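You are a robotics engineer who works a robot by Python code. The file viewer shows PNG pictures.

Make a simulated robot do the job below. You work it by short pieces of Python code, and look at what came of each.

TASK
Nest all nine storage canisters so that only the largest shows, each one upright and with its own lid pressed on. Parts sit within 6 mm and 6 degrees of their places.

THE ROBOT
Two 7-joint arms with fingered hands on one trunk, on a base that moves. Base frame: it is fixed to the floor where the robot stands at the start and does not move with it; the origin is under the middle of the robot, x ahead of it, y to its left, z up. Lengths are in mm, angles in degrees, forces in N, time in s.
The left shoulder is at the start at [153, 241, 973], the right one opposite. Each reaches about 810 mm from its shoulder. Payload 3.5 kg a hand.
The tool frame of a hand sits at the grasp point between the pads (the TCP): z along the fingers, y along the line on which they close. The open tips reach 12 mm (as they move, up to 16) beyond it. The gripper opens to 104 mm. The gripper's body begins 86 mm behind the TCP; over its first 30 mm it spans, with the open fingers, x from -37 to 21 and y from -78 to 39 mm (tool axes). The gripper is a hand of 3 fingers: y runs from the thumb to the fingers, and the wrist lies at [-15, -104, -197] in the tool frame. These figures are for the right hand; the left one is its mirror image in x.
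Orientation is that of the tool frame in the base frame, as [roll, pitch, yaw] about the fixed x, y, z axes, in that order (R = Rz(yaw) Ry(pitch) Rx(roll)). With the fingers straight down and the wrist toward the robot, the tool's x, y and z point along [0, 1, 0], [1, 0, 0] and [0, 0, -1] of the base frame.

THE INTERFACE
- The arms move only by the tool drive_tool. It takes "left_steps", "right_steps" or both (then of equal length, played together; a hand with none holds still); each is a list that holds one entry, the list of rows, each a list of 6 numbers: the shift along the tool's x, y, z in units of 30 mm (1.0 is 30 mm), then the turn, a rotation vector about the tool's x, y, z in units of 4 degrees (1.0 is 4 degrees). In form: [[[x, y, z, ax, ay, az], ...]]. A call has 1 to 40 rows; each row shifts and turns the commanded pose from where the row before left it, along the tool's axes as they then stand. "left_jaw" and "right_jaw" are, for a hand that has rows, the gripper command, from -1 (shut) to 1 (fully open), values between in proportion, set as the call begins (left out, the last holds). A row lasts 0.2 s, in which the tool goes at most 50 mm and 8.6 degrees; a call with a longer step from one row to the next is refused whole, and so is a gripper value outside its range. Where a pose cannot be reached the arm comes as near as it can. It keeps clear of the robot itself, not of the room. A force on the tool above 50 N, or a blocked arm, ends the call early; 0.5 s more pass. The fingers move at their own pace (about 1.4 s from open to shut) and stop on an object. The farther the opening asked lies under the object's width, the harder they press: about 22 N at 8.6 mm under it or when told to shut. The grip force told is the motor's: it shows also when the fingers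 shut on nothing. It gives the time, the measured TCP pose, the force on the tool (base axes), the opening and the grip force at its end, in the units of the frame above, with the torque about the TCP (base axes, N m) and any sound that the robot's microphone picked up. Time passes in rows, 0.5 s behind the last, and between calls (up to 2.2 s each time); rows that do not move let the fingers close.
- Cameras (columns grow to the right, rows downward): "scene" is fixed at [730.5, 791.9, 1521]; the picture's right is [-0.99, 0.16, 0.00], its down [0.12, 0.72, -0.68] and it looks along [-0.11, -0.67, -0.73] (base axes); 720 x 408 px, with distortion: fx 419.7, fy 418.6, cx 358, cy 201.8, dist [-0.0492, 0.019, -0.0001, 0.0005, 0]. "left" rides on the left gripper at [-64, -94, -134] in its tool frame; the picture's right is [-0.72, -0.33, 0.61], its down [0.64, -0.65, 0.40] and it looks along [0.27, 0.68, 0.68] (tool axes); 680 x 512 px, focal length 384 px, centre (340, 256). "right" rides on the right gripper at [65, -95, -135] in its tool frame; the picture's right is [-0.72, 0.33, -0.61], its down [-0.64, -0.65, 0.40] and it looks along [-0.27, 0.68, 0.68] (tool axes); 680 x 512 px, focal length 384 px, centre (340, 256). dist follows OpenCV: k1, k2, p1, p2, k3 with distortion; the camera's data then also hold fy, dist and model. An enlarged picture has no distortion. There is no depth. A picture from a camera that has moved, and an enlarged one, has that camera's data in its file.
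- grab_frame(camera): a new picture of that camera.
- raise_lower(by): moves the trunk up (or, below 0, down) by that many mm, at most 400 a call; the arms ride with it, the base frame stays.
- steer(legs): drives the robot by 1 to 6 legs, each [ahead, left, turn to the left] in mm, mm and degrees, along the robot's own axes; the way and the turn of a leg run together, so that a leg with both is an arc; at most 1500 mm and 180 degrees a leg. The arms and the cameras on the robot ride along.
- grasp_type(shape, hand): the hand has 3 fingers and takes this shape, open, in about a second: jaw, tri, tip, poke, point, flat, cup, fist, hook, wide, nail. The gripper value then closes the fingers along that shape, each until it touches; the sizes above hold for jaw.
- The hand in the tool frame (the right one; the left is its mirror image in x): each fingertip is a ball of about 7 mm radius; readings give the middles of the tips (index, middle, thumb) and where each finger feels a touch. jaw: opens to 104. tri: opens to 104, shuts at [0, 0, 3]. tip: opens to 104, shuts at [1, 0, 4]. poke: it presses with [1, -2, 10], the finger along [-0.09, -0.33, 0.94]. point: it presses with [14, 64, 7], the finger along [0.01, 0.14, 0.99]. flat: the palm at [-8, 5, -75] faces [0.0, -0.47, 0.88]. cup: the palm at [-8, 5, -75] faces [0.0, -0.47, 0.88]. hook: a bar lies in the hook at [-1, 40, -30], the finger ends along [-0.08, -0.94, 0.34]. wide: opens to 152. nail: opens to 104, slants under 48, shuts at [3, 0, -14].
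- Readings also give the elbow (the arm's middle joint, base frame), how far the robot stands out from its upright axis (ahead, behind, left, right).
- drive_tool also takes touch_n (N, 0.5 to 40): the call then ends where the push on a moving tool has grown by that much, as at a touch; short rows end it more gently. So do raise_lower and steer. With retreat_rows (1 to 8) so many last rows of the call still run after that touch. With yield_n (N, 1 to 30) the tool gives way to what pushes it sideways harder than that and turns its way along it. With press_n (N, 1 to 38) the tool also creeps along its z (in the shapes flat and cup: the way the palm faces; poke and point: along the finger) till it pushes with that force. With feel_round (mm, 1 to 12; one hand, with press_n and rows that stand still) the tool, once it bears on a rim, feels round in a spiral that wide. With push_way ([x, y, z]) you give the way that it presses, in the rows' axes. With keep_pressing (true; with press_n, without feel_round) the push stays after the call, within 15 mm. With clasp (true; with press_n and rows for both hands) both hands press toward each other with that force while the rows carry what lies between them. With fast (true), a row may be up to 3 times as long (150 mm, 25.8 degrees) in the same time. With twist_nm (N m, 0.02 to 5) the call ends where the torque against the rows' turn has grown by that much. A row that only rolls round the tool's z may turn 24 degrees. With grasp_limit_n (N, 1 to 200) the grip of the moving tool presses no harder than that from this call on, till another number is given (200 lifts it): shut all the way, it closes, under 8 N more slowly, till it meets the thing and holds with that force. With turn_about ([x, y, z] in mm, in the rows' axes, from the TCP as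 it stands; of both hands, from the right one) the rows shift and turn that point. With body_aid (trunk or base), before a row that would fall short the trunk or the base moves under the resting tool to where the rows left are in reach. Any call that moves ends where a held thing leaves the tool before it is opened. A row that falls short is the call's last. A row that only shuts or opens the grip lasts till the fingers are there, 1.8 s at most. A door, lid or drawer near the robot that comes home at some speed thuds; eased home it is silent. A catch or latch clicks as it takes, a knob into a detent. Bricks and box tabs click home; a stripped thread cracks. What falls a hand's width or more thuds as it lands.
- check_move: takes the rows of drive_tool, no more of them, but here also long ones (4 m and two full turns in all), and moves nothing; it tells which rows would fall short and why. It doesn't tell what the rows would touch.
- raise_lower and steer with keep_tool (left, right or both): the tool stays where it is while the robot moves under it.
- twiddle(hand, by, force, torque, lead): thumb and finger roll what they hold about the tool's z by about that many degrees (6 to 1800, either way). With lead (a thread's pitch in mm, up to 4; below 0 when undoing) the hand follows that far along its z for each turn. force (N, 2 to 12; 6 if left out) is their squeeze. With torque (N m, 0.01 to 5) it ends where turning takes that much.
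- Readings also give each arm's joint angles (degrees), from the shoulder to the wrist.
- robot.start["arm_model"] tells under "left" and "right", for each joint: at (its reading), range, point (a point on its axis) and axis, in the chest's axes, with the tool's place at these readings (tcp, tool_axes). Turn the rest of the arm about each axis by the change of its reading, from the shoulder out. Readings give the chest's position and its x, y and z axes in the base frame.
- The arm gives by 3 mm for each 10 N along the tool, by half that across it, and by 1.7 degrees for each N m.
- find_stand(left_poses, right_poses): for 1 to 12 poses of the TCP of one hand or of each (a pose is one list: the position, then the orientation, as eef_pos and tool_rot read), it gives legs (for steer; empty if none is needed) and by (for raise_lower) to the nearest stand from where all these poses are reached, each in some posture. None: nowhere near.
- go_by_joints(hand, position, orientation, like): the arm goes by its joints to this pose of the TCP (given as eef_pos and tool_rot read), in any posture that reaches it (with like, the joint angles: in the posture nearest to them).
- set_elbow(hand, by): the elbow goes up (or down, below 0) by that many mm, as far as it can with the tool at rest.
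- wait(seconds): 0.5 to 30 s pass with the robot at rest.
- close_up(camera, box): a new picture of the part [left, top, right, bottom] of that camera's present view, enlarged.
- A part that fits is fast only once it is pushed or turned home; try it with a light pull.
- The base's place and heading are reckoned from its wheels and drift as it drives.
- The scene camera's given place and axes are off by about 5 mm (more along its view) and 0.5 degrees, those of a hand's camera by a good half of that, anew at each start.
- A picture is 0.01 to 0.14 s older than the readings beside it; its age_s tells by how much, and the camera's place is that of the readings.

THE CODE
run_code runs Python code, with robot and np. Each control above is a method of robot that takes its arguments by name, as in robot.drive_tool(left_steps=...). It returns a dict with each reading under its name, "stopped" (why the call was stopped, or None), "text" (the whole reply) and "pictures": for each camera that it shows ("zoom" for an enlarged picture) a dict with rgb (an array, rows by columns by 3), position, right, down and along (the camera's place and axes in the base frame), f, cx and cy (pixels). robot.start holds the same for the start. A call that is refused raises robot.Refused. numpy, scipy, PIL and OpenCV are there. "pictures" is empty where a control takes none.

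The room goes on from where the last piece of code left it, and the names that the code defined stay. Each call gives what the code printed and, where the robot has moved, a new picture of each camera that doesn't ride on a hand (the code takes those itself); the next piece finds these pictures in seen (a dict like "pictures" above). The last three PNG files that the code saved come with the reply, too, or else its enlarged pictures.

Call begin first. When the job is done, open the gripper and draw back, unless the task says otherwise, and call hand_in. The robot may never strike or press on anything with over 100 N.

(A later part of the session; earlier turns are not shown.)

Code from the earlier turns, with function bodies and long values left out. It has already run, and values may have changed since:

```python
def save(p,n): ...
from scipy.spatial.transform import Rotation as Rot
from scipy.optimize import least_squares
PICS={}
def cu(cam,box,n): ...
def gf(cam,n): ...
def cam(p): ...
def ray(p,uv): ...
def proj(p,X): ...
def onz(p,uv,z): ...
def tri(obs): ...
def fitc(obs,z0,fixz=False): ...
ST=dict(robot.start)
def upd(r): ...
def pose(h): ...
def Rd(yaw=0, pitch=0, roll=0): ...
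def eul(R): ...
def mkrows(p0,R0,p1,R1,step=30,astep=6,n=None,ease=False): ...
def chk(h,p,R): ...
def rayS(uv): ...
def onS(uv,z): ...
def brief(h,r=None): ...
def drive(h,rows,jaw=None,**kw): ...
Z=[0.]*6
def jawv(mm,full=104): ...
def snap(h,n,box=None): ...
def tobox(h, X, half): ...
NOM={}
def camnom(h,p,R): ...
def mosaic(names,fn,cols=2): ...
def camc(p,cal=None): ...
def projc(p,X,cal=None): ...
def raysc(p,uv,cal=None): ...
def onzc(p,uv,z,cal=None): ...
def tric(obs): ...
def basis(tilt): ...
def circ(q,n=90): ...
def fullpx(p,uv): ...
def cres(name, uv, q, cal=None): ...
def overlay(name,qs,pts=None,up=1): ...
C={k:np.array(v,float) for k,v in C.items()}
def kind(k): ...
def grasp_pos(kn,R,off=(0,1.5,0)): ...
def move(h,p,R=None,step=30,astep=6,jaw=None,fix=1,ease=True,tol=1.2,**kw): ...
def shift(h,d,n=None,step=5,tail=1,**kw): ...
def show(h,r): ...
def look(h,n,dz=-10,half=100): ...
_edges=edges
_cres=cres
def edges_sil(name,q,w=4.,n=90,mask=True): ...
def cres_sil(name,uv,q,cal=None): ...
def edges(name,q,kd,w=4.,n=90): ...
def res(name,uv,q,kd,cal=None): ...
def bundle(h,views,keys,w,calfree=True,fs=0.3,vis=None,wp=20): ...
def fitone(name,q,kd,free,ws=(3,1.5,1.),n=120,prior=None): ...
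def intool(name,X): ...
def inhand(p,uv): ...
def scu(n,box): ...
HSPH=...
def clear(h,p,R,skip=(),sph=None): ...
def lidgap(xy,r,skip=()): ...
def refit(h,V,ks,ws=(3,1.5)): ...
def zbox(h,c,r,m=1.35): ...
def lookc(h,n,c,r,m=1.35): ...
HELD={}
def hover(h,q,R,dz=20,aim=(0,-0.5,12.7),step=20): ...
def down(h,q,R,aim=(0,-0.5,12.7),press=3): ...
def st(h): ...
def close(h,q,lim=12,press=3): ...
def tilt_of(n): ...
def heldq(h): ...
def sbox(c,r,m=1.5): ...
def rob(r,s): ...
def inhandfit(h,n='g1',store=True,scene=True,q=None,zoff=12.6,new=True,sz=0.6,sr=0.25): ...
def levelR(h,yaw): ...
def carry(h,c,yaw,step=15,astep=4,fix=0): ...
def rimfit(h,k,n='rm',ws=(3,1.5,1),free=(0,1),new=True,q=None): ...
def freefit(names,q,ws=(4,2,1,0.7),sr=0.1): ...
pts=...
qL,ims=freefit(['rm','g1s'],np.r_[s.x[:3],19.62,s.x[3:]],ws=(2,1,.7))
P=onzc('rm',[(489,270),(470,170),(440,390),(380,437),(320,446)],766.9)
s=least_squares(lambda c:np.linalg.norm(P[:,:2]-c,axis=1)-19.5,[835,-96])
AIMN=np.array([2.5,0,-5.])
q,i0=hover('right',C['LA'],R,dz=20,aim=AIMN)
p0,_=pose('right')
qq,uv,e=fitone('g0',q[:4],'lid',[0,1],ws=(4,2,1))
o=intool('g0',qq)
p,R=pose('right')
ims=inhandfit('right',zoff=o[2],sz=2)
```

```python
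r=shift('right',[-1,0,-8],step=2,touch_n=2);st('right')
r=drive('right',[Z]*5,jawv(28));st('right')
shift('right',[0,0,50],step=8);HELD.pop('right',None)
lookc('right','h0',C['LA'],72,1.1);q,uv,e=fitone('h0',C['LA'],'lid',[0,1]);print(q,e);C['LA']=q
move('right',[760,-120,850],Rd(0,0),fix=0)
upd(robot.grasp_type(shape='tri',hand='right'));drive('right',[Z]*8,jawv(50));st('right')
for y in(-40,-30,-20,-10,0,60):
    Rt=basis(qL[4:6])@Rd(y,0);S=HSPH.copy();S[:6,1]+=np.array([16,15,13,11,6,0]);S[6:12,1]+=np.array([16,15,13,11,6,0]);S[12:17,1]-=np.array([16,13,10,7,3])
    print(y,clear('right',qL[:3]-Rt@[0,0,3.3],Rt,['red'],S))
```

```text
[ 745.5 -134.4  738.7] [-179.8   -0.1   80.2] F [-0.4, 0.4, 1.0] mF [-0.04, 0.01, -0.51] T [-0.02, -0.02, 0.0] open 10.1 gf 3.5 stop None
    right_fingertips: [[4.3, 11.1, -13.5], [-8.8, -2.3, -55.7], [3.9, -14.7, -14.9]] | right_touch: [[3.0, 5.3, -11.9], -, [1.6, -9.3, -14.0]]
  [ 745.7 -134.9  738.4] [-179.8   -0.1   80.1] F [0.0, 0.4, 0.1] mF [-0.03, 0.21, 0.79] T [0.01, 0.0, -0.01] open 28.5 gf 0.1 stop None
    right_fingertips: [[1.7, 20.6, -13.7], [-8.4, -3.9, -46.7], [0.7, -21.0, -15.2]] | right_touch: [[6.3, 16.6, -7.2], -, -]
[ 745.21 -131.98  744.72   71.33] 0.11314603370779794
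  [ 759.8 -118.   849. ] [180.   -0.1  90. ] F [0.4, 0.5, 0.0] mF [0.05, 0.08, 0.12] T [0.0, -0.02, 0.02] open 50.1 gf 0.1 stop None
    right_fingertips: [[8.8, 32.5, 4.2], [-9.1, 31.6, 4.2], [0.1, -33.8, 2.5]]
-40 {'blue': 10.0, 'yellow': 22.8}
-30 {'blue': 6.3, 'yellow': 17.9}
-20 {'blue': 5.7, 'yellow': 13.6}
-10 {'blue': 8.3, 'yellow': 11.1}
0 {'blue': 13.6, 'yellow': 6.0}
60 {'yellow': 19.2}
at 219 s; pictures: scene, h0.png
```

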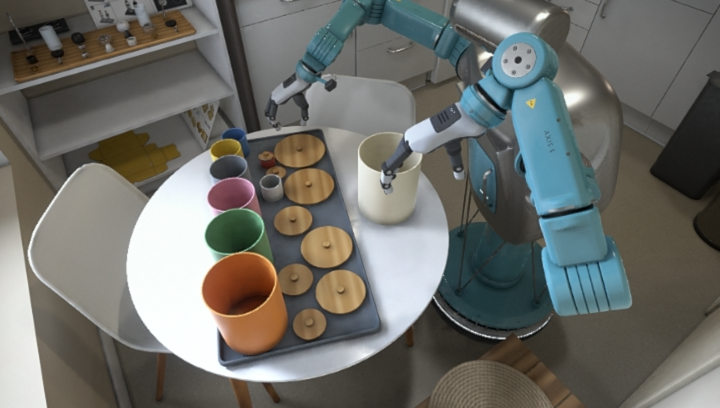

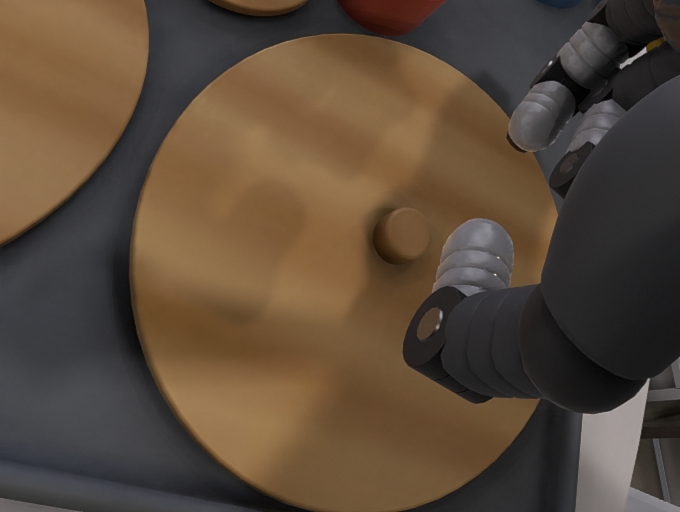

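```python
drive('right',[Z]*5,jawv(47));print(ST['right_fingertips'])
Rt=basis(qL[4:6])@Rd(-10,1.4)
AIME=np.array([0,-0.5,3.0])
p=qL[:3]-Rt@AIME
move('right',p-Rt[:,2]*45+[-10,0,0],Rt,step=12,fix=0)
move('right',p-Rt[:,2]*18,Rt,step=6,fix=1);drive('right',[Z]*2);st('right')
lookc('right','h0',qL,20,1.6);scu('s1',sbox(qL,20))
q,ims=freefit(['h0','s1'],qL);mosaic(ims,'m.png');print(intool('h0',q))
```

```text
[[9.0, 29.7, 4.2], [-9.3, 30.3, 4.1], [0.2, -31.0, 3.2]]
  [833.5 -97.8 793.6] [176.7 -20.1  80.7] F [0.4, -0.1, -0.3] mF [0.01, 0.55, 0.23] T [0.0, -0.01, -0.03] open 46.4 gf 0.0 stop None
    right_fingertips: [[9.0, 29.7, 4.2], [-9.3, 30.3, 4.1], [0.2, -31.0, 3.2]]
fit [835.94 -89.84 772.83  19.63  20.04  -5.03] [122, 132] [np.float64(0.019), np.float64(0.195)] [-0.04  0.2  -0.25  0.04 -0.2   0.25]
[ 0.61 -0.16 22.37]
at 225 s; pictures: scene, h0.png, s1.png, m.png
```

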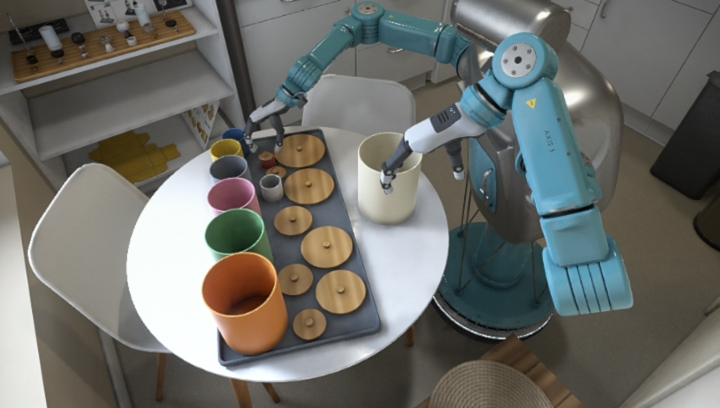

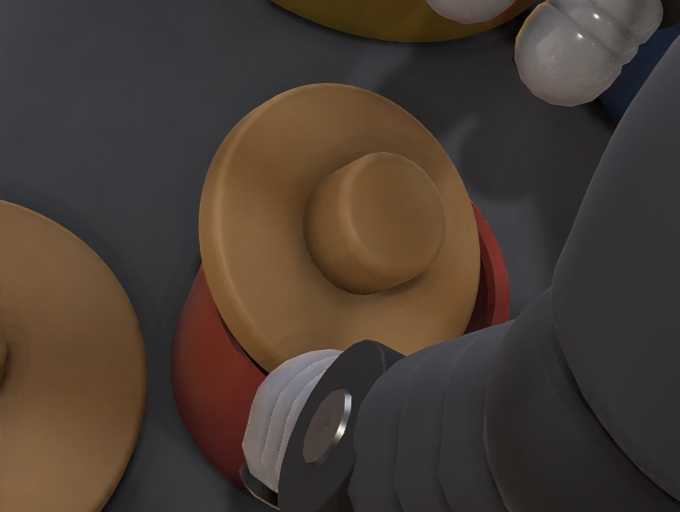

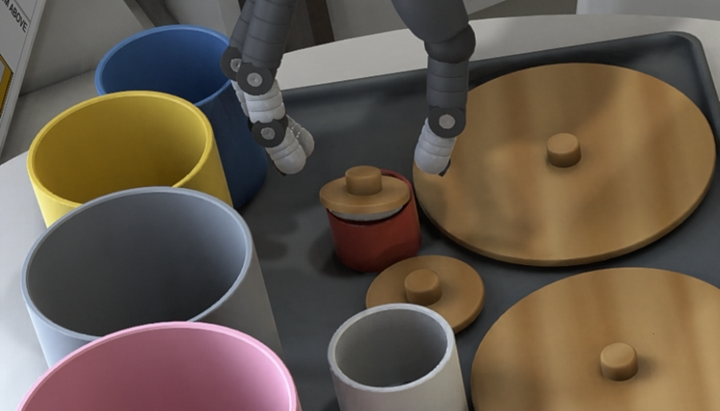

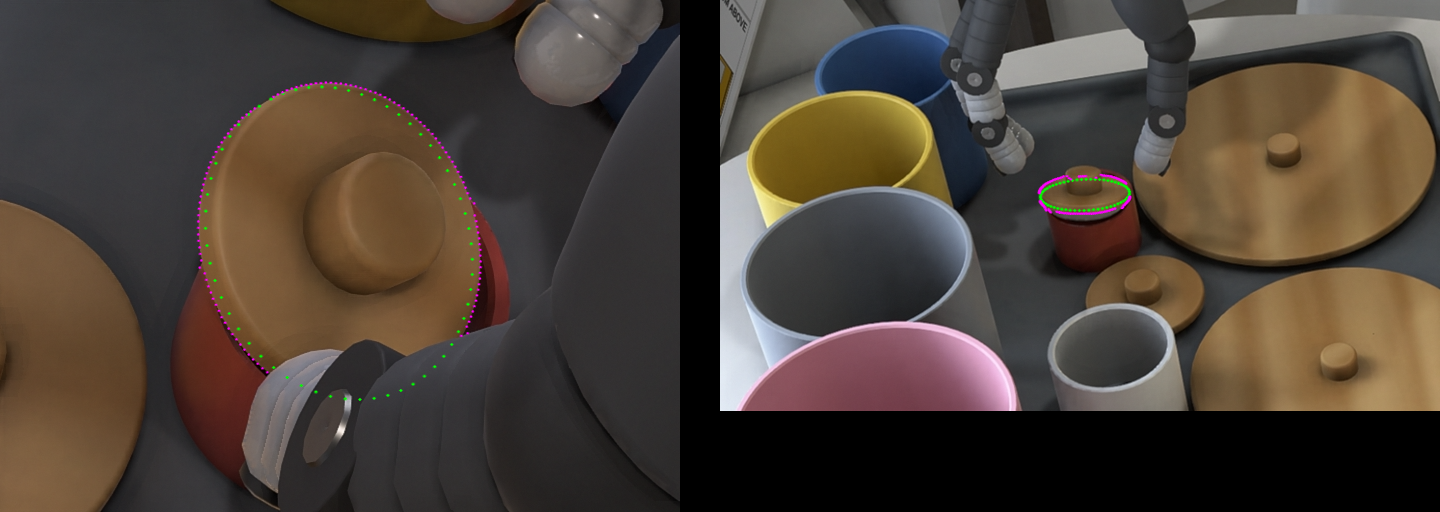

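```python
def tshift(h,d,**kw):
    p,R=pose(h);return shift(h,R@np.array(d,float),**kw)
tshift('right',[0.4,0,18.8],step=3,touch_n=2);st('right')
lookc('right','h0',q,20,1.6);q1,uv,e=fitone('h0',q,'lid',[0,1,2]);print(intool('h0',q1),e)
r=drive('right',[Z]*10,-1,grasp_limit_n=4);st('right')
p,R=pose('right');HELD['right']=dict(off=np.array([0,-1,3.5]),n=R.T@basis(q[4:6])[:,2],r=19.62)
ims=inhandfit('right',zoff=3.5,sz=1.5,sr=.05)
mosaic(['h0']+ims,'m.png')
```

```text
[838.1 -90.6 776.3] [176.7 -20.1  80.8] F [0.8, -1.0, -0.1] mF [0.01, 0.55, 0.23] T [-0.03, 0.0, 0.02] open 46.4 gf 0.1 stop None
    right_fingertips: [[9.0, 29.7, 4.2], [-9.3, 30.3, 4.1], [0.2, -31.0, 3.2]]
[-1.11 -3.09  3.03] 0.0026225450049370807
  [838.1 -90.7 776.4] [176.7 -20.1  80.7] F [0.8, 0.5, 0.4] mF [0.01, -0.13, 0.04] T [0.0, 0.02, 0.03] open 33.1 gf 3.8 stop None
    right_fingertips: [[8.4, 22.8, 4.4], [-9.0, 23.5, 3.7], [0.9, -25.9, 3.0]] | right_touch: [[6.5, 17.6, 4.1], [-7.6, 19.3, 3.7], [-0.1, -20.0, 3.0]]
held [836.93 -90.63 772.86  19.62  17.71  -4.84] [97, 106] 0.029 off [-1.33 -1.35  3.21] sc [ 0.33 -0.15  0.23]
at 230 s; pictures: scene, g1.png, g1s.png, m.png
```

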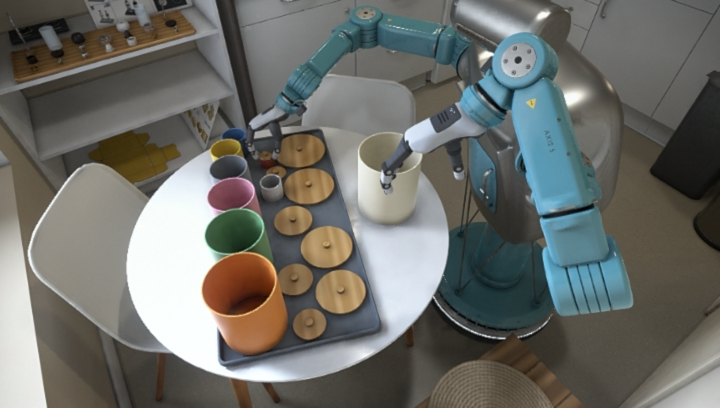

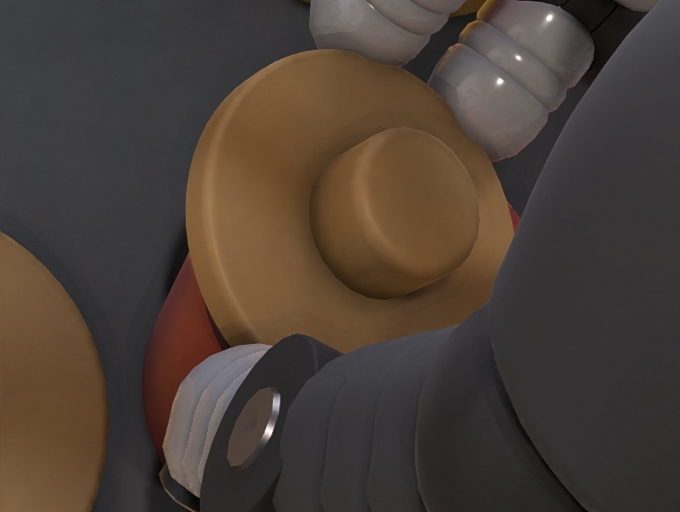

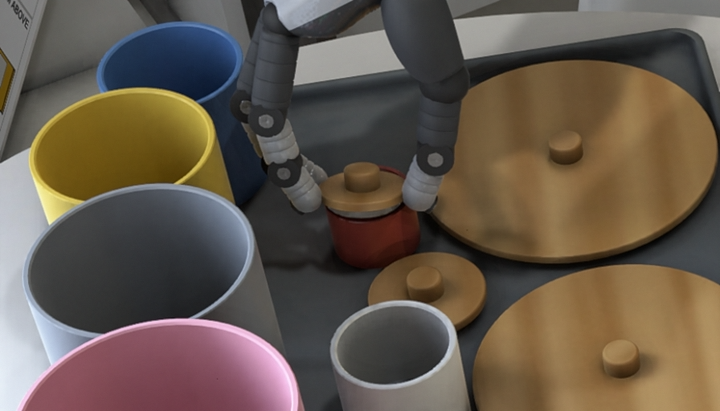

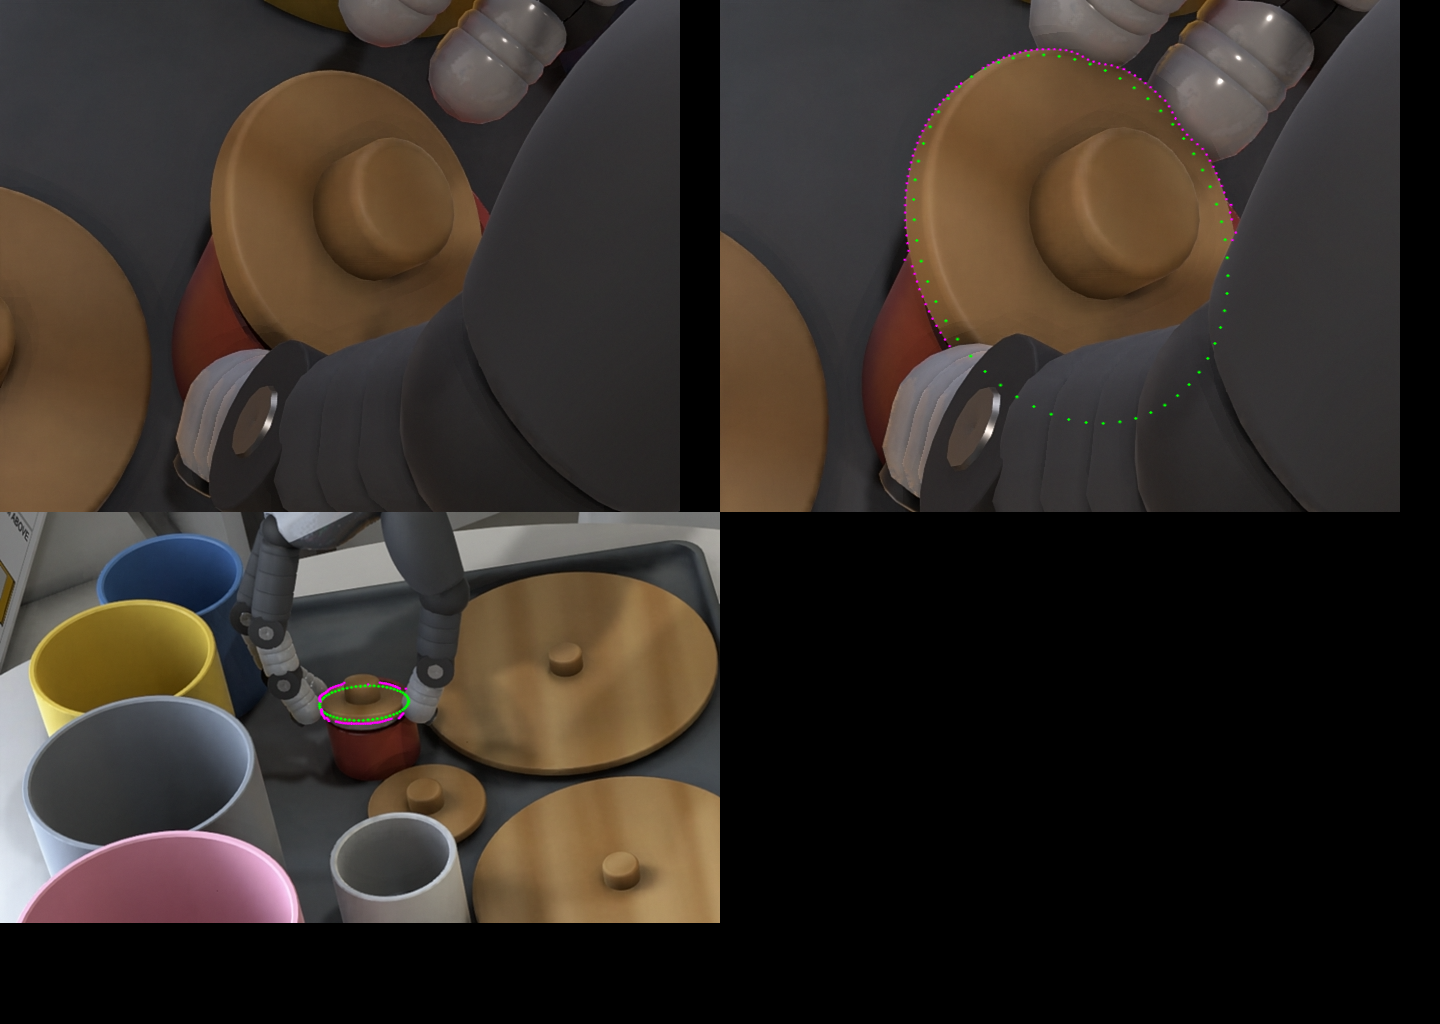

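```python
shift('right',[0,0,12],step=3,tail=0);st('right')
carry('right',[835.7,-96.3,792],-10,step=4,astep=3);drive('right',[Z]*2);st('right')
ims=inhandfit('right',zoff=3.3,sz=1,sr=.05);q,i2=rimfit('right','red')
print('lid-rim',heldq('right')[:3]-q[:3],heldq('right')[4:])
mosaic(ims+[i2],'m.png')
```

```text
[836.8 -90.  789.4] [176.6 -20.1  80.8] F [0.7, 0.3, -0.1] mF [0.01, -0.13, 0.04] T [-0.02, 0.02, -0.02] open 32.9 gf 4.8 stop None
    right_fingertips: [[8.4, 22.8, 4.4], [-9.0, 23.5, 3.7], [0.9, -25.9, 3.0]] | right_touch: [[6.2, 17.6, 4.1], [-7.2, 19.4, 3.8], [-0.3, -19.3, 3.0]]
  [837.4 -97.  794.2] [178.7  -2.   80. ] F [0.7, 0.8, 0.0] mF [-0.04, 0.07, -0.22] T [-0.01, 0.01, 0.0] open 32.9 gf 4.1 stop None
    right_fingertips: [[8.4, 22.8, 4.4], [-9.0, 23.5, 3.7], [0.9, -25.9, 3.0]] | right_touch: [[6.0, 17.4, 4.0], [-6.6, 19.0, 3.7], [-0.1, -19.9, 2.7]]
held [837.18 -97.75 791.13  19.62  -0.29  -0.2 ] [99, 145] 0.036 off [-0.88 -0.16  3.03] sc [-0.27 -0.06  0.05]
rim red [836.51 -95.36 766.88  16.63] 58 0.027 vs map [0.97 0.78]
lid-rim [ 0.67 -2.39 24.25] [-0.29 -0.2 ]
at 234 s; pictures: scene, g1s.png, rm.png, m.png
```

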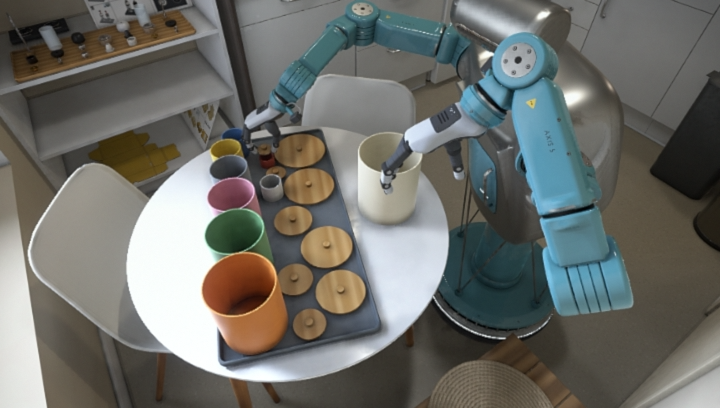

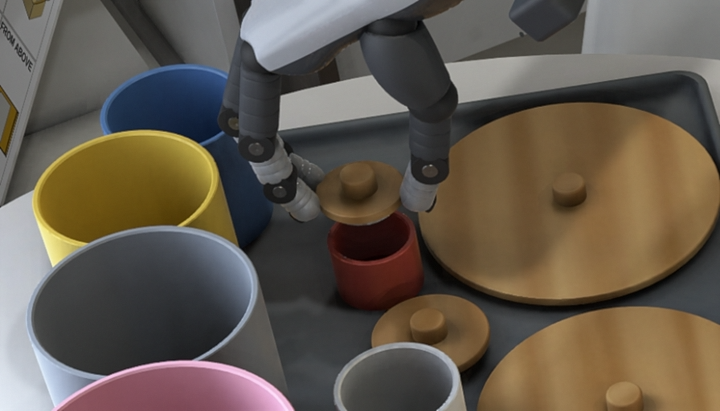

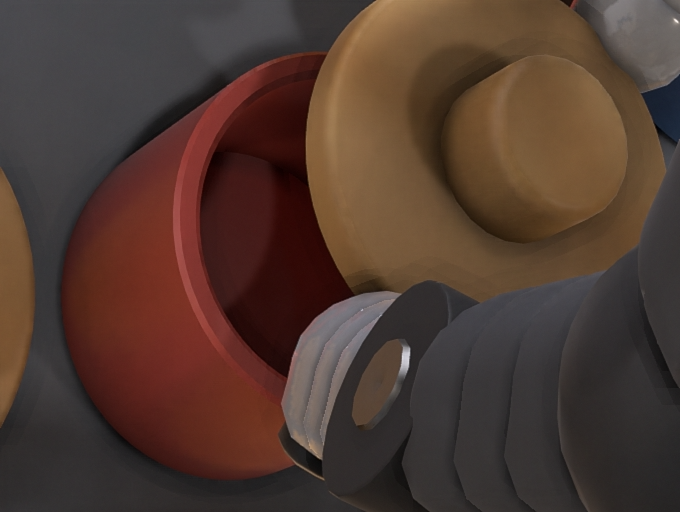

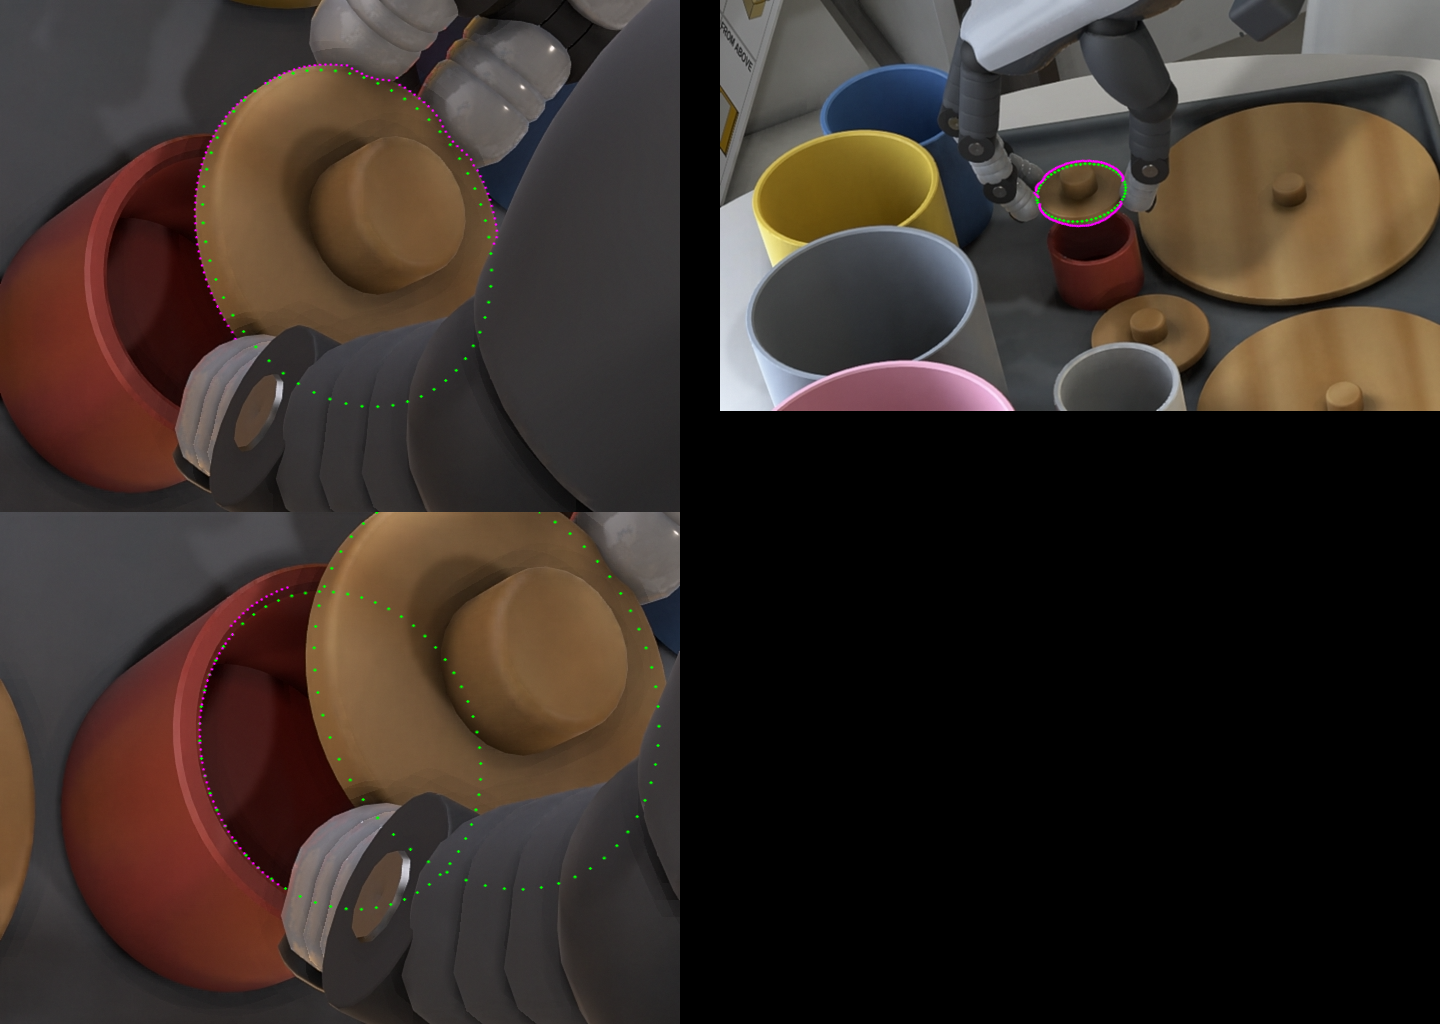

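```python
def relfit(h,k,zoff,ws=(3,1.5,1),scene=True,new=True,m=1.25):
    # lid (held) against rim, both seen in the same pictures
    hq=heldq(h);rq=C[k].copy();names=['ra']+(['rs'] if scene else [])
    if new:
        b1=zbox(h,hq,hq[3],1.1);b2=zbox(h,rq,rq[3]+3,1.1);snap(h,'ra',[min(b1[0],b2[0]),min(b1[1],b2[1]),max(b1[2],b2[2]),max(b1[3],b2[3])])
        if scene:scu('rs',sbox((hq[:3]+rq[:3])/2,hq[3]))
    p,R=PICS['ra']['tool'];x=np.r_[hq[[0,1,2,4,5]],rq[:3],np.zeros(3)]
    def L(x,v):return np.r_[x[:3]+(x[8:11] if v=='rs' else 0),hq[3],x[3:5]]
    def M(x,v):return np.r_[x[5:8]+(x[8:11] if v=='rs' else 0),rq[3]]
    for w in ws:
        E=[]
        for v in names:
            ww=w if v=='ra' else max(w,1.3)
            a=edges_sil(v,L(x,v),ww,160,mask=False);b=_edges(v,M(x,v),'rim',ww,160)
            if len(b):b=b[cres_sil(v,b,L(x,v))>1.2]
            E.append((v,a,b))
        def f(x):
            r=[]
            for v,a,b in E:
                sg=.35 if v=='ra' else .8
                if len(a):r.append(rob(cres_sil(v,a,L(x,v)),.1*max(1,w))/sg)
                if len(b):r.append(rob(_cres(v,b,M(x,v)),.15*max(1,w))/(sg*1.5))
            return np.r_[np.concatenate(r),((R.T@(x[:3]-p))[2]-zoff)/.5,(x[3:5]-hq[4:6])/3,(x[5:8]-rq[:3])/[1.5,1.5,.6],x[8:11]/1.]
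        x=least_squares(f,x).x
    HELD[h].update(off=R.T@(x[:3]-p),n=R.T@basis(x[3:5])[:,2])
    d=x[:3]-x[5:8];print('lid-rim',d,'tilt',x[3:5],'rim vs map',x[5:8]-rq[:3],'off',HELD[h]['off'],[(len(a),len(b)) for v,a,b in E],'sc',x[8:])
    return d,[overlay(v,[L(x,v),M(x,v)],np.vstack([a,b])) for v,a,b in E]
d,ims=relfit('right','red',3.2)
shift('right',[-d[0],-d[1],-(d[2]-12)],step=3,tail=2);st('right')
d,ims=relfit('right','red',3.2);mosaic(ims,'m.png')
```

```text
lid-rim [ 0.72 -2.42 24.18] tilt [-0.38 -0.19] rim vs map [0.97 0.78 0.  ] off [-0.91 -0.11  3.1 ] [(98, 61), (145, 110)] sc [-0.2  -0.    0.02]
  [837.  -93.9 782.7] [178.7  -2.   80. ] F [-1.1, 1.5, -0.1] mF [-0.12, -0.26, 0.16] T [0.0, 0.0, -0.02] open 32.9 gf 3.6 stop None
    right_fingertips: [[8.4, 22.8, 4.4], [-9.0, 23.5, 3.7], [0.9, -25.9, 3.0]] | right_touch: [[6.6, 18.0, 4.4], [-7.4, 18.6, 4.1], [0.2, -20.0, 3.5]]
lid-rim [-0.77  1.06 12.27] tilt [0.17 0.8 ] rim vs map [-0.23  1.13 -0.03] off [-0.6 -2.5  3.5] [(99, 18), (143, 57)] sc [ 0.9   0.15 -0.01]
at 236 s; pictures: scene, ra.png, rs.png, m.png
```

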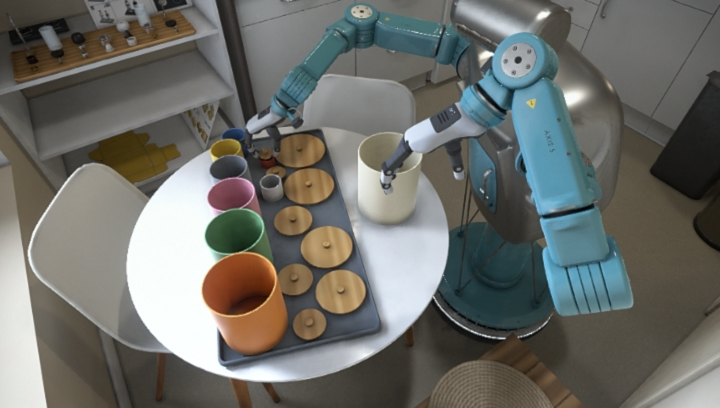

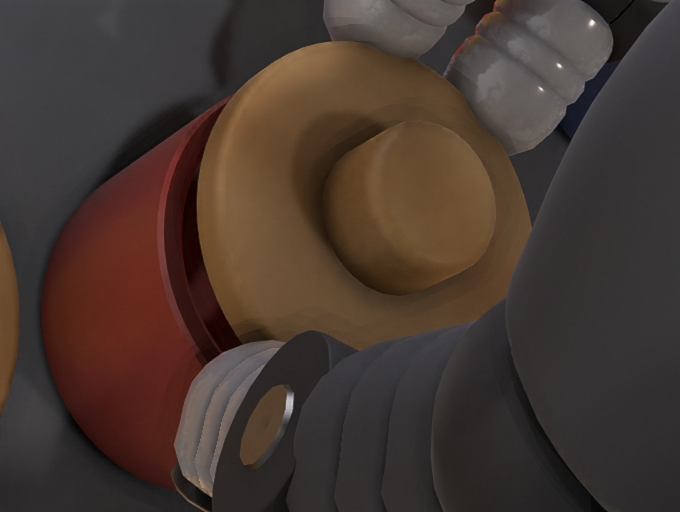

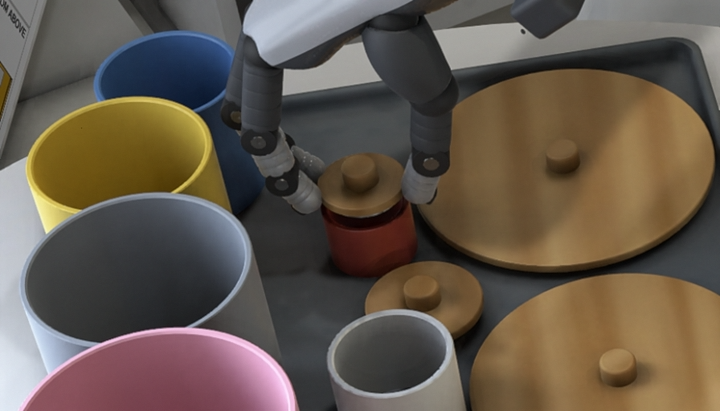

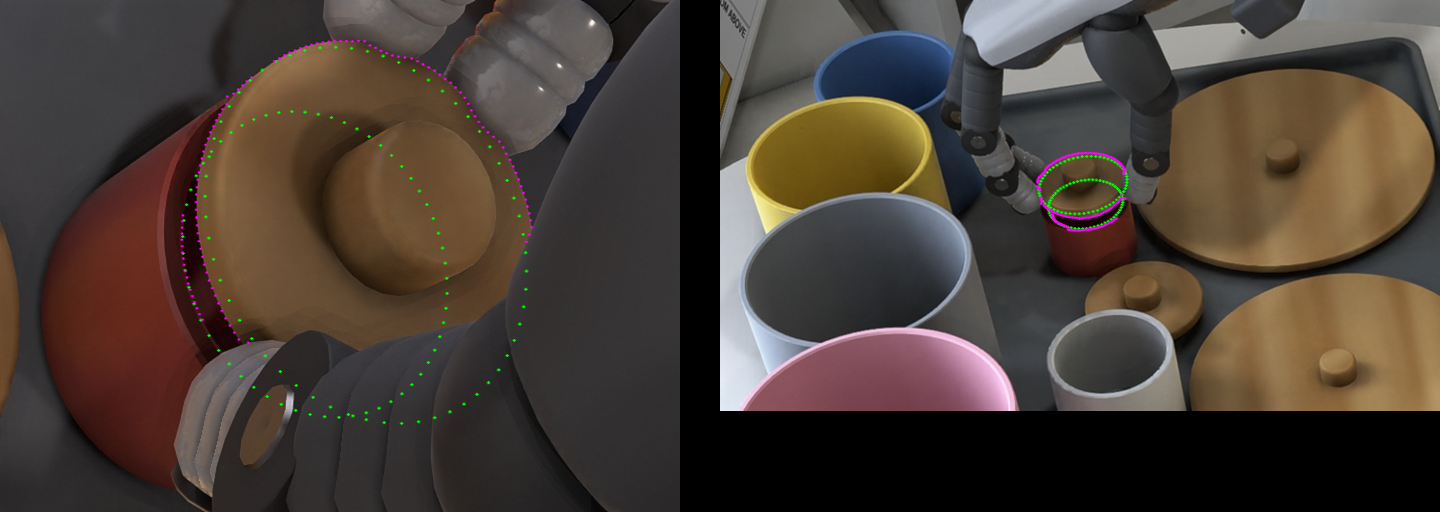

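```python
A=[]
for n,p in PICS.items():
    if p.get('hand')=='right':
        p0,R0=p['tool'];o,Rc=cam(p);t=R0.T@(o-p0);rv=Rot.from_matrix((Rc@R0)@NOM['right'][1].T).as_rotvec(degrees=True);A.append(np.r_[t,rv]);print(n,t,rv)
A=np.array(A);print(A.mean(0),A.std(0))
r=robot.grab_frame(camera='right');print(r['text'],[k for k in r])
```

```text
tmp [  64.87  -95.09 -133.6 ] [0.05 0.05 0.09]
Ra0 [  64.23  -93.02 -132.75] [-0.02  0.    0.09]
Ra1 [  64.58  -94.22 -133.66] [-0.06 -0.17 -0.05]
Ra2 [  65.1   -94.41 -135.3 ] [ 0.04  0.02 -0.03]
Ra3 [  63.62  -95.65 -134.63] [-0.1   0.13  0.  ]
Ra4 [  65.41  -94.81 -133.57] [ 0.03 -0.02  0.01]
t1 [  64.63  -94.81 -133.62] [-0.08  0.07  0.1 ]
t2 [  64.84  -93.87 -134.96] [-0.01 -0.02  0.11]
t3 [  64.94  -93.89 -134.96] [-0.01 -0.02  0.12]
Rb0 [  66.08  -96.79 -134.36] [ 0.04 -0.01 -0.13]
Rb1 [  65.93  -94.16 -134.56] [0.03 0.04 0.08]
Rb2 [  66.29  -95.4  -133.85] [ 0.1   0.02 -0.1 ]
Rb3 [  66.12  -94.61 -134.23] [ 0.02 -0.06  0.02]
Rb4 [  65.91  -94.3  -134.63] [-0.07  0.05 -0.02]
Rc0 [  64.84  -95.18 -136.78] [ 0.05  0.08 -0.01]
Rc1 [  64.52  -93.57 -136.01] [0.19 0.04 0.03]
Rc2 [  65.09  -96.19 -135.31] [ 0.17 -0.03  0.07]
h0 [  65.05  -96.3  -134.02] [-0.13 -0.05  0.07]
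g0 [  64.63  -94.81 -133.62] [-0.08  0.07  0.1 ]
g1 [  65.97  -95.   -134.77] [ 0.05 -0.07  0.05]
rm [  65.97  -95.   -134.77] [ 0.05 -0.07  0.05]
ra [  65.49  -96.29 -133.01] [0.02 0.03 0.02]
[  65.19  -94.88 -134.41    0.01    0.      0.03] [0.69 0.93 0.93 0.08 0.06 0.07]
taken ['stopped', 'text', 'taken', 'pictures']
at 236 s; pictures: none, as the robot has not moved
```

```python
NOM['right']=(np.array([65.1,-94.9,-134.5]),NOM['right'][1]);NOM['left']=(np.array([-64.3,-94.6,-134.3]),NOM['left'][1])
def snap(h,n,box=None):
    p=gf(h,n) if box is None else cu(h,box,n)
    p['hand']=h;p0,R0=pose(h);o,Rc=cam(p)
    R1=Rc.T@NOM[h][1];R=R0@Rot.from_rotvec(0.6*Rot.from_matrix(R0.T@R1).as_rotvec()).as_matrix()
    p1=o-R1@NOM[h][0];pp=0.4*p0+0.6*p1;p['raw']=(o,Rc,p0,R0)
    c=camnom(h,pp,R)
    for k in('position','right','down','along'):p[k]=c[k]
    p['tool']=(pp,R);return p
HELD['right']['off']=np.array([-0.7,-1.2,3.3])
shift('right',[0.4,-0.6,-2],n=1,tail=0)
r=shift('right',[0,0,-10],step=1.5,touch_n=2);st('right')
lookc('right','t1',C['red'],25,1.3);scu('s1',sbox(C['red'],20))
q,ims=freefit(['t1','s1'],heldq('right'),ws=(3,1.5,.7));print(q[:3]-C['red'][:3])
```

```text
[837.8 -94.  771.4] [178.7  -2.   80. ] F [-0.1, 0.0, 1.0] mF [-0.12, -0.26, 0.16] T [0.0, 0.02, -0.05] open 32.8 gf 3.9 stop stopped in row 8 (right hand): the force on the tool changed by as much as was asked; the commanded pose now lies on the row's line, as far along as the tool got
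    right_fingertips: [[8.4, 22.8, 4.4], [-9.0, 23.5, 3.7], [0.9, -25.9, 3.0]] | right_touch: [[5.6, 17.5, 4.2], [-7.6, 20.3, 3.7], [-0.2, -20.0, 3.9]] | stopped in row 8 (right hand): the force on the tool changed by as much as was asked; the commanded pose now lies on the row's line, as far along as the tool got
fit [836.88 -95.28 769.14  19.63  -0.29   0.58] [96, 141] [np.float64(0.035), np.float64(0.045)] [-0.07  0.02 -0.05  0.07 -0.02  0.05]
[1.35 0.86 2.26]
at 238 s; pictures: scene, t1.png, s1.png
```

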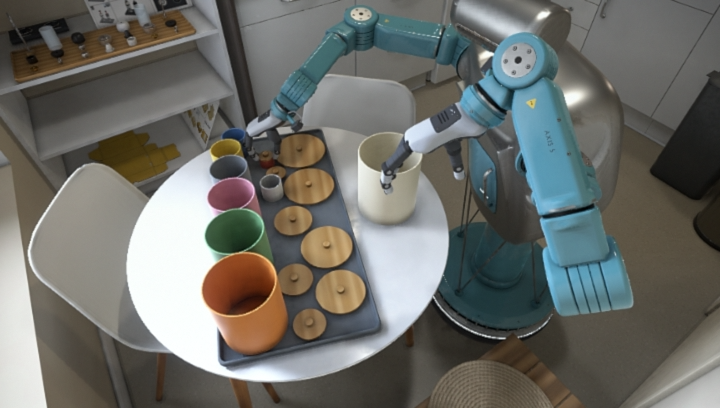

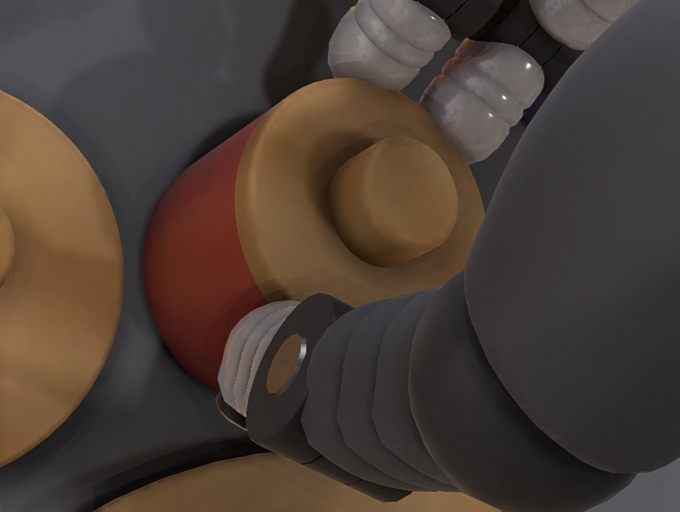

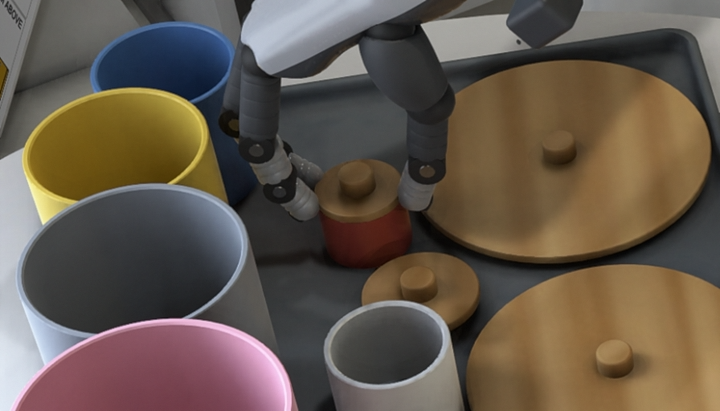

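```python
r=drive('right',[Z]*5,jawv(48));st('right');HELD.pop('right',None)
shift('right',[0,0,28],step=7,tail=0)
drive('right',[Z]*6,jawv(20))
R=Rd(-20,1.2);qr=np.array([836.5,-95.5,769.1,19.62])
q,i0=hover('right',qr,R,dz=14,step=5)
down('right',q,R,press=1.5)
r=drive('right',[Z]*10,-1,grasp_limit_n=6,press_n=1);st('right')
for F in(12,25):
    r=drive('right',[Z]*10,press_n=F);st('right')
lookc('right','t1',C['red'],25,1.3);scu('s1',sbox(C['red'],20))
```

```text
[837.9 -94.  771.1] [178.7  -2.   80. ] F [-1.3, 0.4, -0.7] mF [-0.15, 0.19, 0.05] T [-0.04, 0.02, -0.01] open 47.0 gf 0.2 stop None
    right_fingertips: [[9.2, 31.2, 3.6], [-8.6, 31.0, 3.9], [-0.4, -32.8, 2.8]] | heard: snap
seen [837.57 -94.77 769.1   19.62] 84 0.024 shift [1.07 0.73]
  [838.4 -95.6 783. ] [178.6   0.   70. ] F [-0.6, 0.2, 2.1] mF [-0.29, -0.07, 1.51] T [0.04, 0.02, 0.0] open 17.3 gf 0.0 stop None
    right_fingertips: [[8.8, 17.5, 4.0], [-8.8, 16.6, 4.0], [-0.3, -17.8, 3.8]] | right_touch: [-, -, [0.6, -21.3, 12.0]]
  [837.7 -96.6 782. ] [178.5   0.   70. ] F [0.5, -0.6, 2.4] mF [0.05, 0.02, 1.0] T [0.03, 0.06, 0.0] open 11.2 gf 5.9 stop None
    right_fingertips: [[7.9, 10.9, 3.2], [-9.7, 13.1, 3.5], [0.0, -11.6, 2.8]] | right_touch: [[4.8, 6.8, 4.2], [-4.9, 6.6, 3.5], [1.6, -9.1, 6.0]]
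  [838.4 -94.1 781.1] [178.9  -0.4  69.9] F [-0.1, -0.2, 11.8] mF [-0.89, -0.5, 10.2] T [0.07, 0.17, -0.01] open 11.2 gf 6.3 stop None
    right_fingertips: [[8.4, 11.5, 4.2], [-9.2, 12.2, 3.5], [-0.4, -11.9, 2.5]] | right_touch: [[5.7, 7.7, 3.6], [-4.8, 7.7, 3.7], [1.6, -12.5, 9.3]]
  [839.3 -93.  780.9] [178.6  -0.7  70. ] F [-2.5, -1.0, 24.9] mF [-2.43, -1.17, 23.23] T [0.1, 0.29, -0.01] open 11.7 gf 6.2 stop None
    right_fingertips: [[8.4, 11.5, 4.2], [-9.2, 11.9, 2.7], [-1.0, -11.9, 2.6]] | right_touch: [[5.6, 7.5, 4.6], [-7.5, 9.7, 6.0], [1.9, -11.6, 10.2]]
at 256 s; pictures: scene, h0.png, t1.png, s1.png
```

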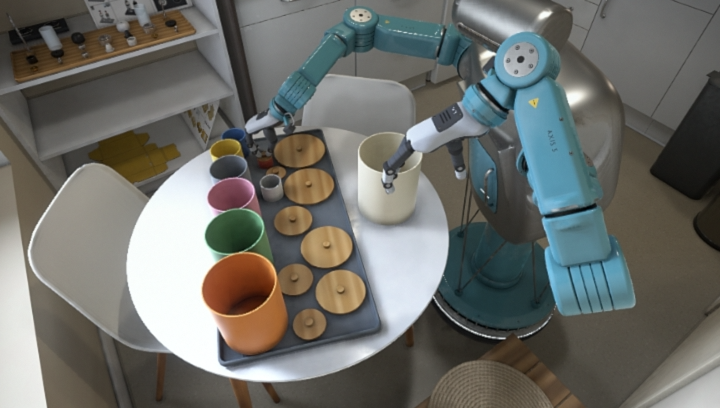

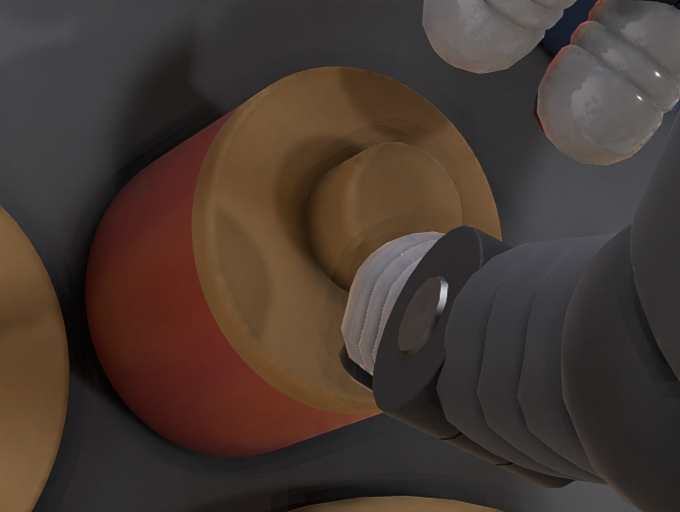

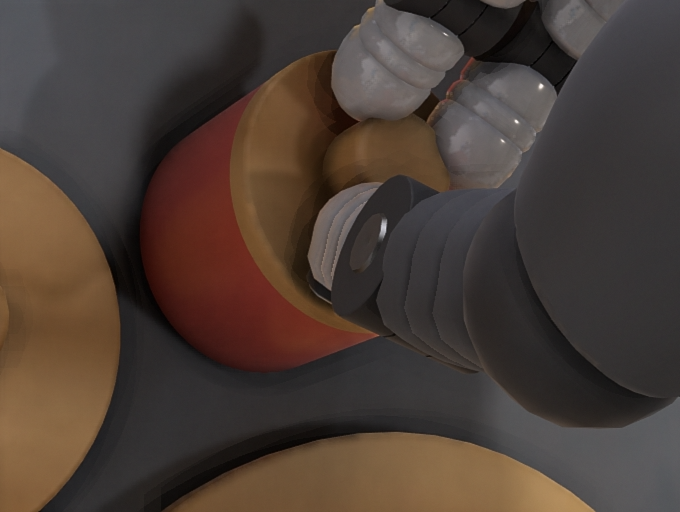

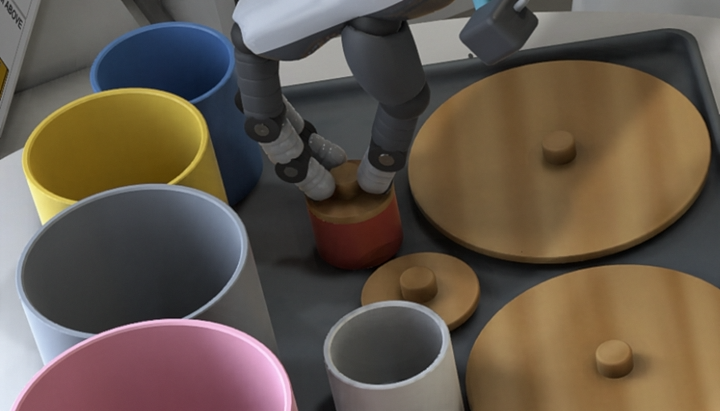

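```python
drive('right',[Z]*1);st('right')
shift('right',[0,0,7],step=2,tail=2);st('right')
lookc('right','t1',C['red'],25,1.3);scu('s1',sbox(C['red'],20))
p,R=pose('right');q,ims=freefit(['t1','s1'],np.r_[p+R@[0,1,12.6],19.62,0,0],ws=(3,1.5,.7));print(intool('t1',q))
```

```text
[839.4 -93.  780.9] [178.6  -0.7  70. ] F [-1.8, 0.1, 22.7] mF [-2.19, -1.29, 24.69] T [0.16, 0.17, 0.03] open 11.7 gf 5.9 stop None
    right_fingertips: [[8.4, 11.5, 4.2], [-9.2, 11.9, 2.7], [-1.0, -11.9, 2.6]] | right_touch: [[5.1, 8.5, 3.4], [-8.1, 8.5, 5.9], [2.4, -12.4, 10.0]]
  [839.2 -93.4 780.9] [178.6  -0.3  69.9] F [0.3, -0.6, 13.4] mF [1.05, -0.28, 12.55] T [0.05, 0.1, 0.03] open 11.6 gf 6.0 stop None
    right_fingertips: [[9.3, 11.8, 3.8], [-8.8, 11.7, 4.3], [-0.5, -10.6, 1.8]] | right_touch: [[5.0, 9.1, 5.1], [-7.1, 8.2, 5.6], [2.8, -10.8, 9.1]]
fit [841.65 -93.42 767.94  19.63   9.69   3.01] [90, 75] [np.float64(0.157), np.float64(0.259)] [ 0.06 -0.14  0.16 -0.06  0.14 -0.16]
[ 1.27  0.71 12.76]
at 258 s; pictures: scene, t1.png, s1.png
```

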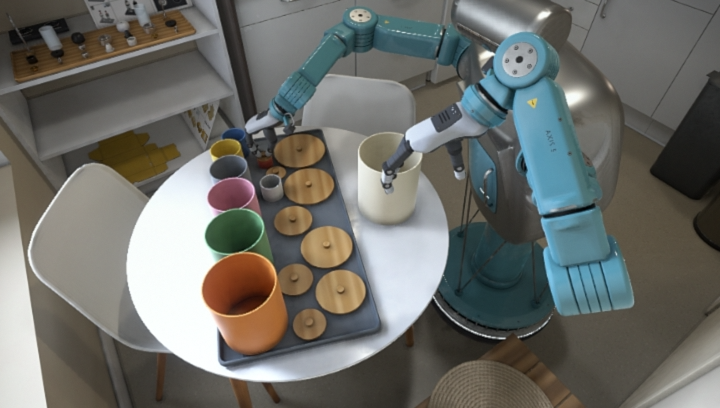

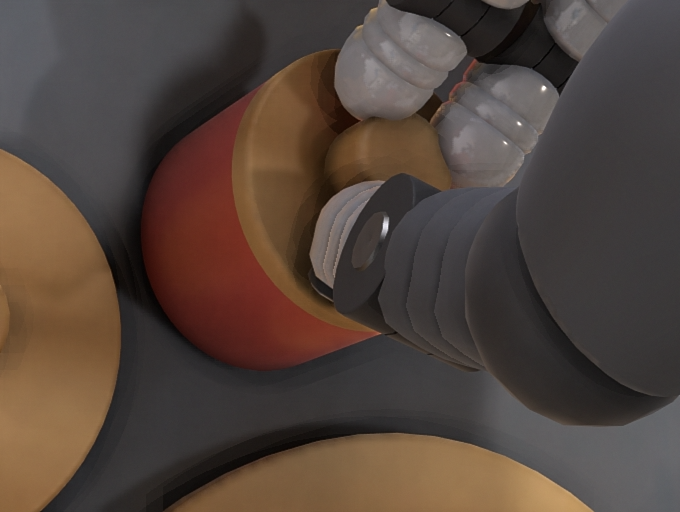

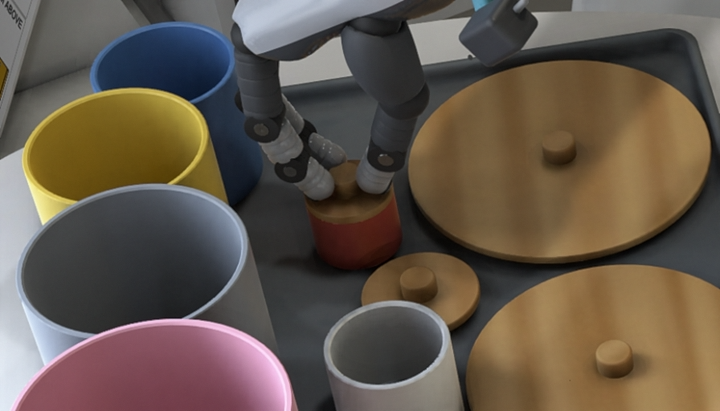

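```python
shift('right',[0,0,16],step=2,tail=3);st('right')
lookc('right','t1',C['red']+[3,3,5,0],25,1.4);scu('s1',sbox(C['red'],20))
```

```text
[836.4 -95.2 787.7] [179.   -0.2  70. ] F [0.9, 0.1, 0.1] mF [0.14, -0.21, -0.17] T [0.0, 0.02, -0.05] open 10.5 gf 5.8 stop None
    right_fingertips: [[9.3, 11.8, 3.8], [-9.3, 11.8, 2.8], [0.6, -11.0, 3.2]] | right_touch: [[5.7, 7.7, 3.8], [-5.1, 7.7, 3.7], [-0.2, -5.7, 4.6]]
at 260 s; pictures: scene, t1.png, s1.png
```

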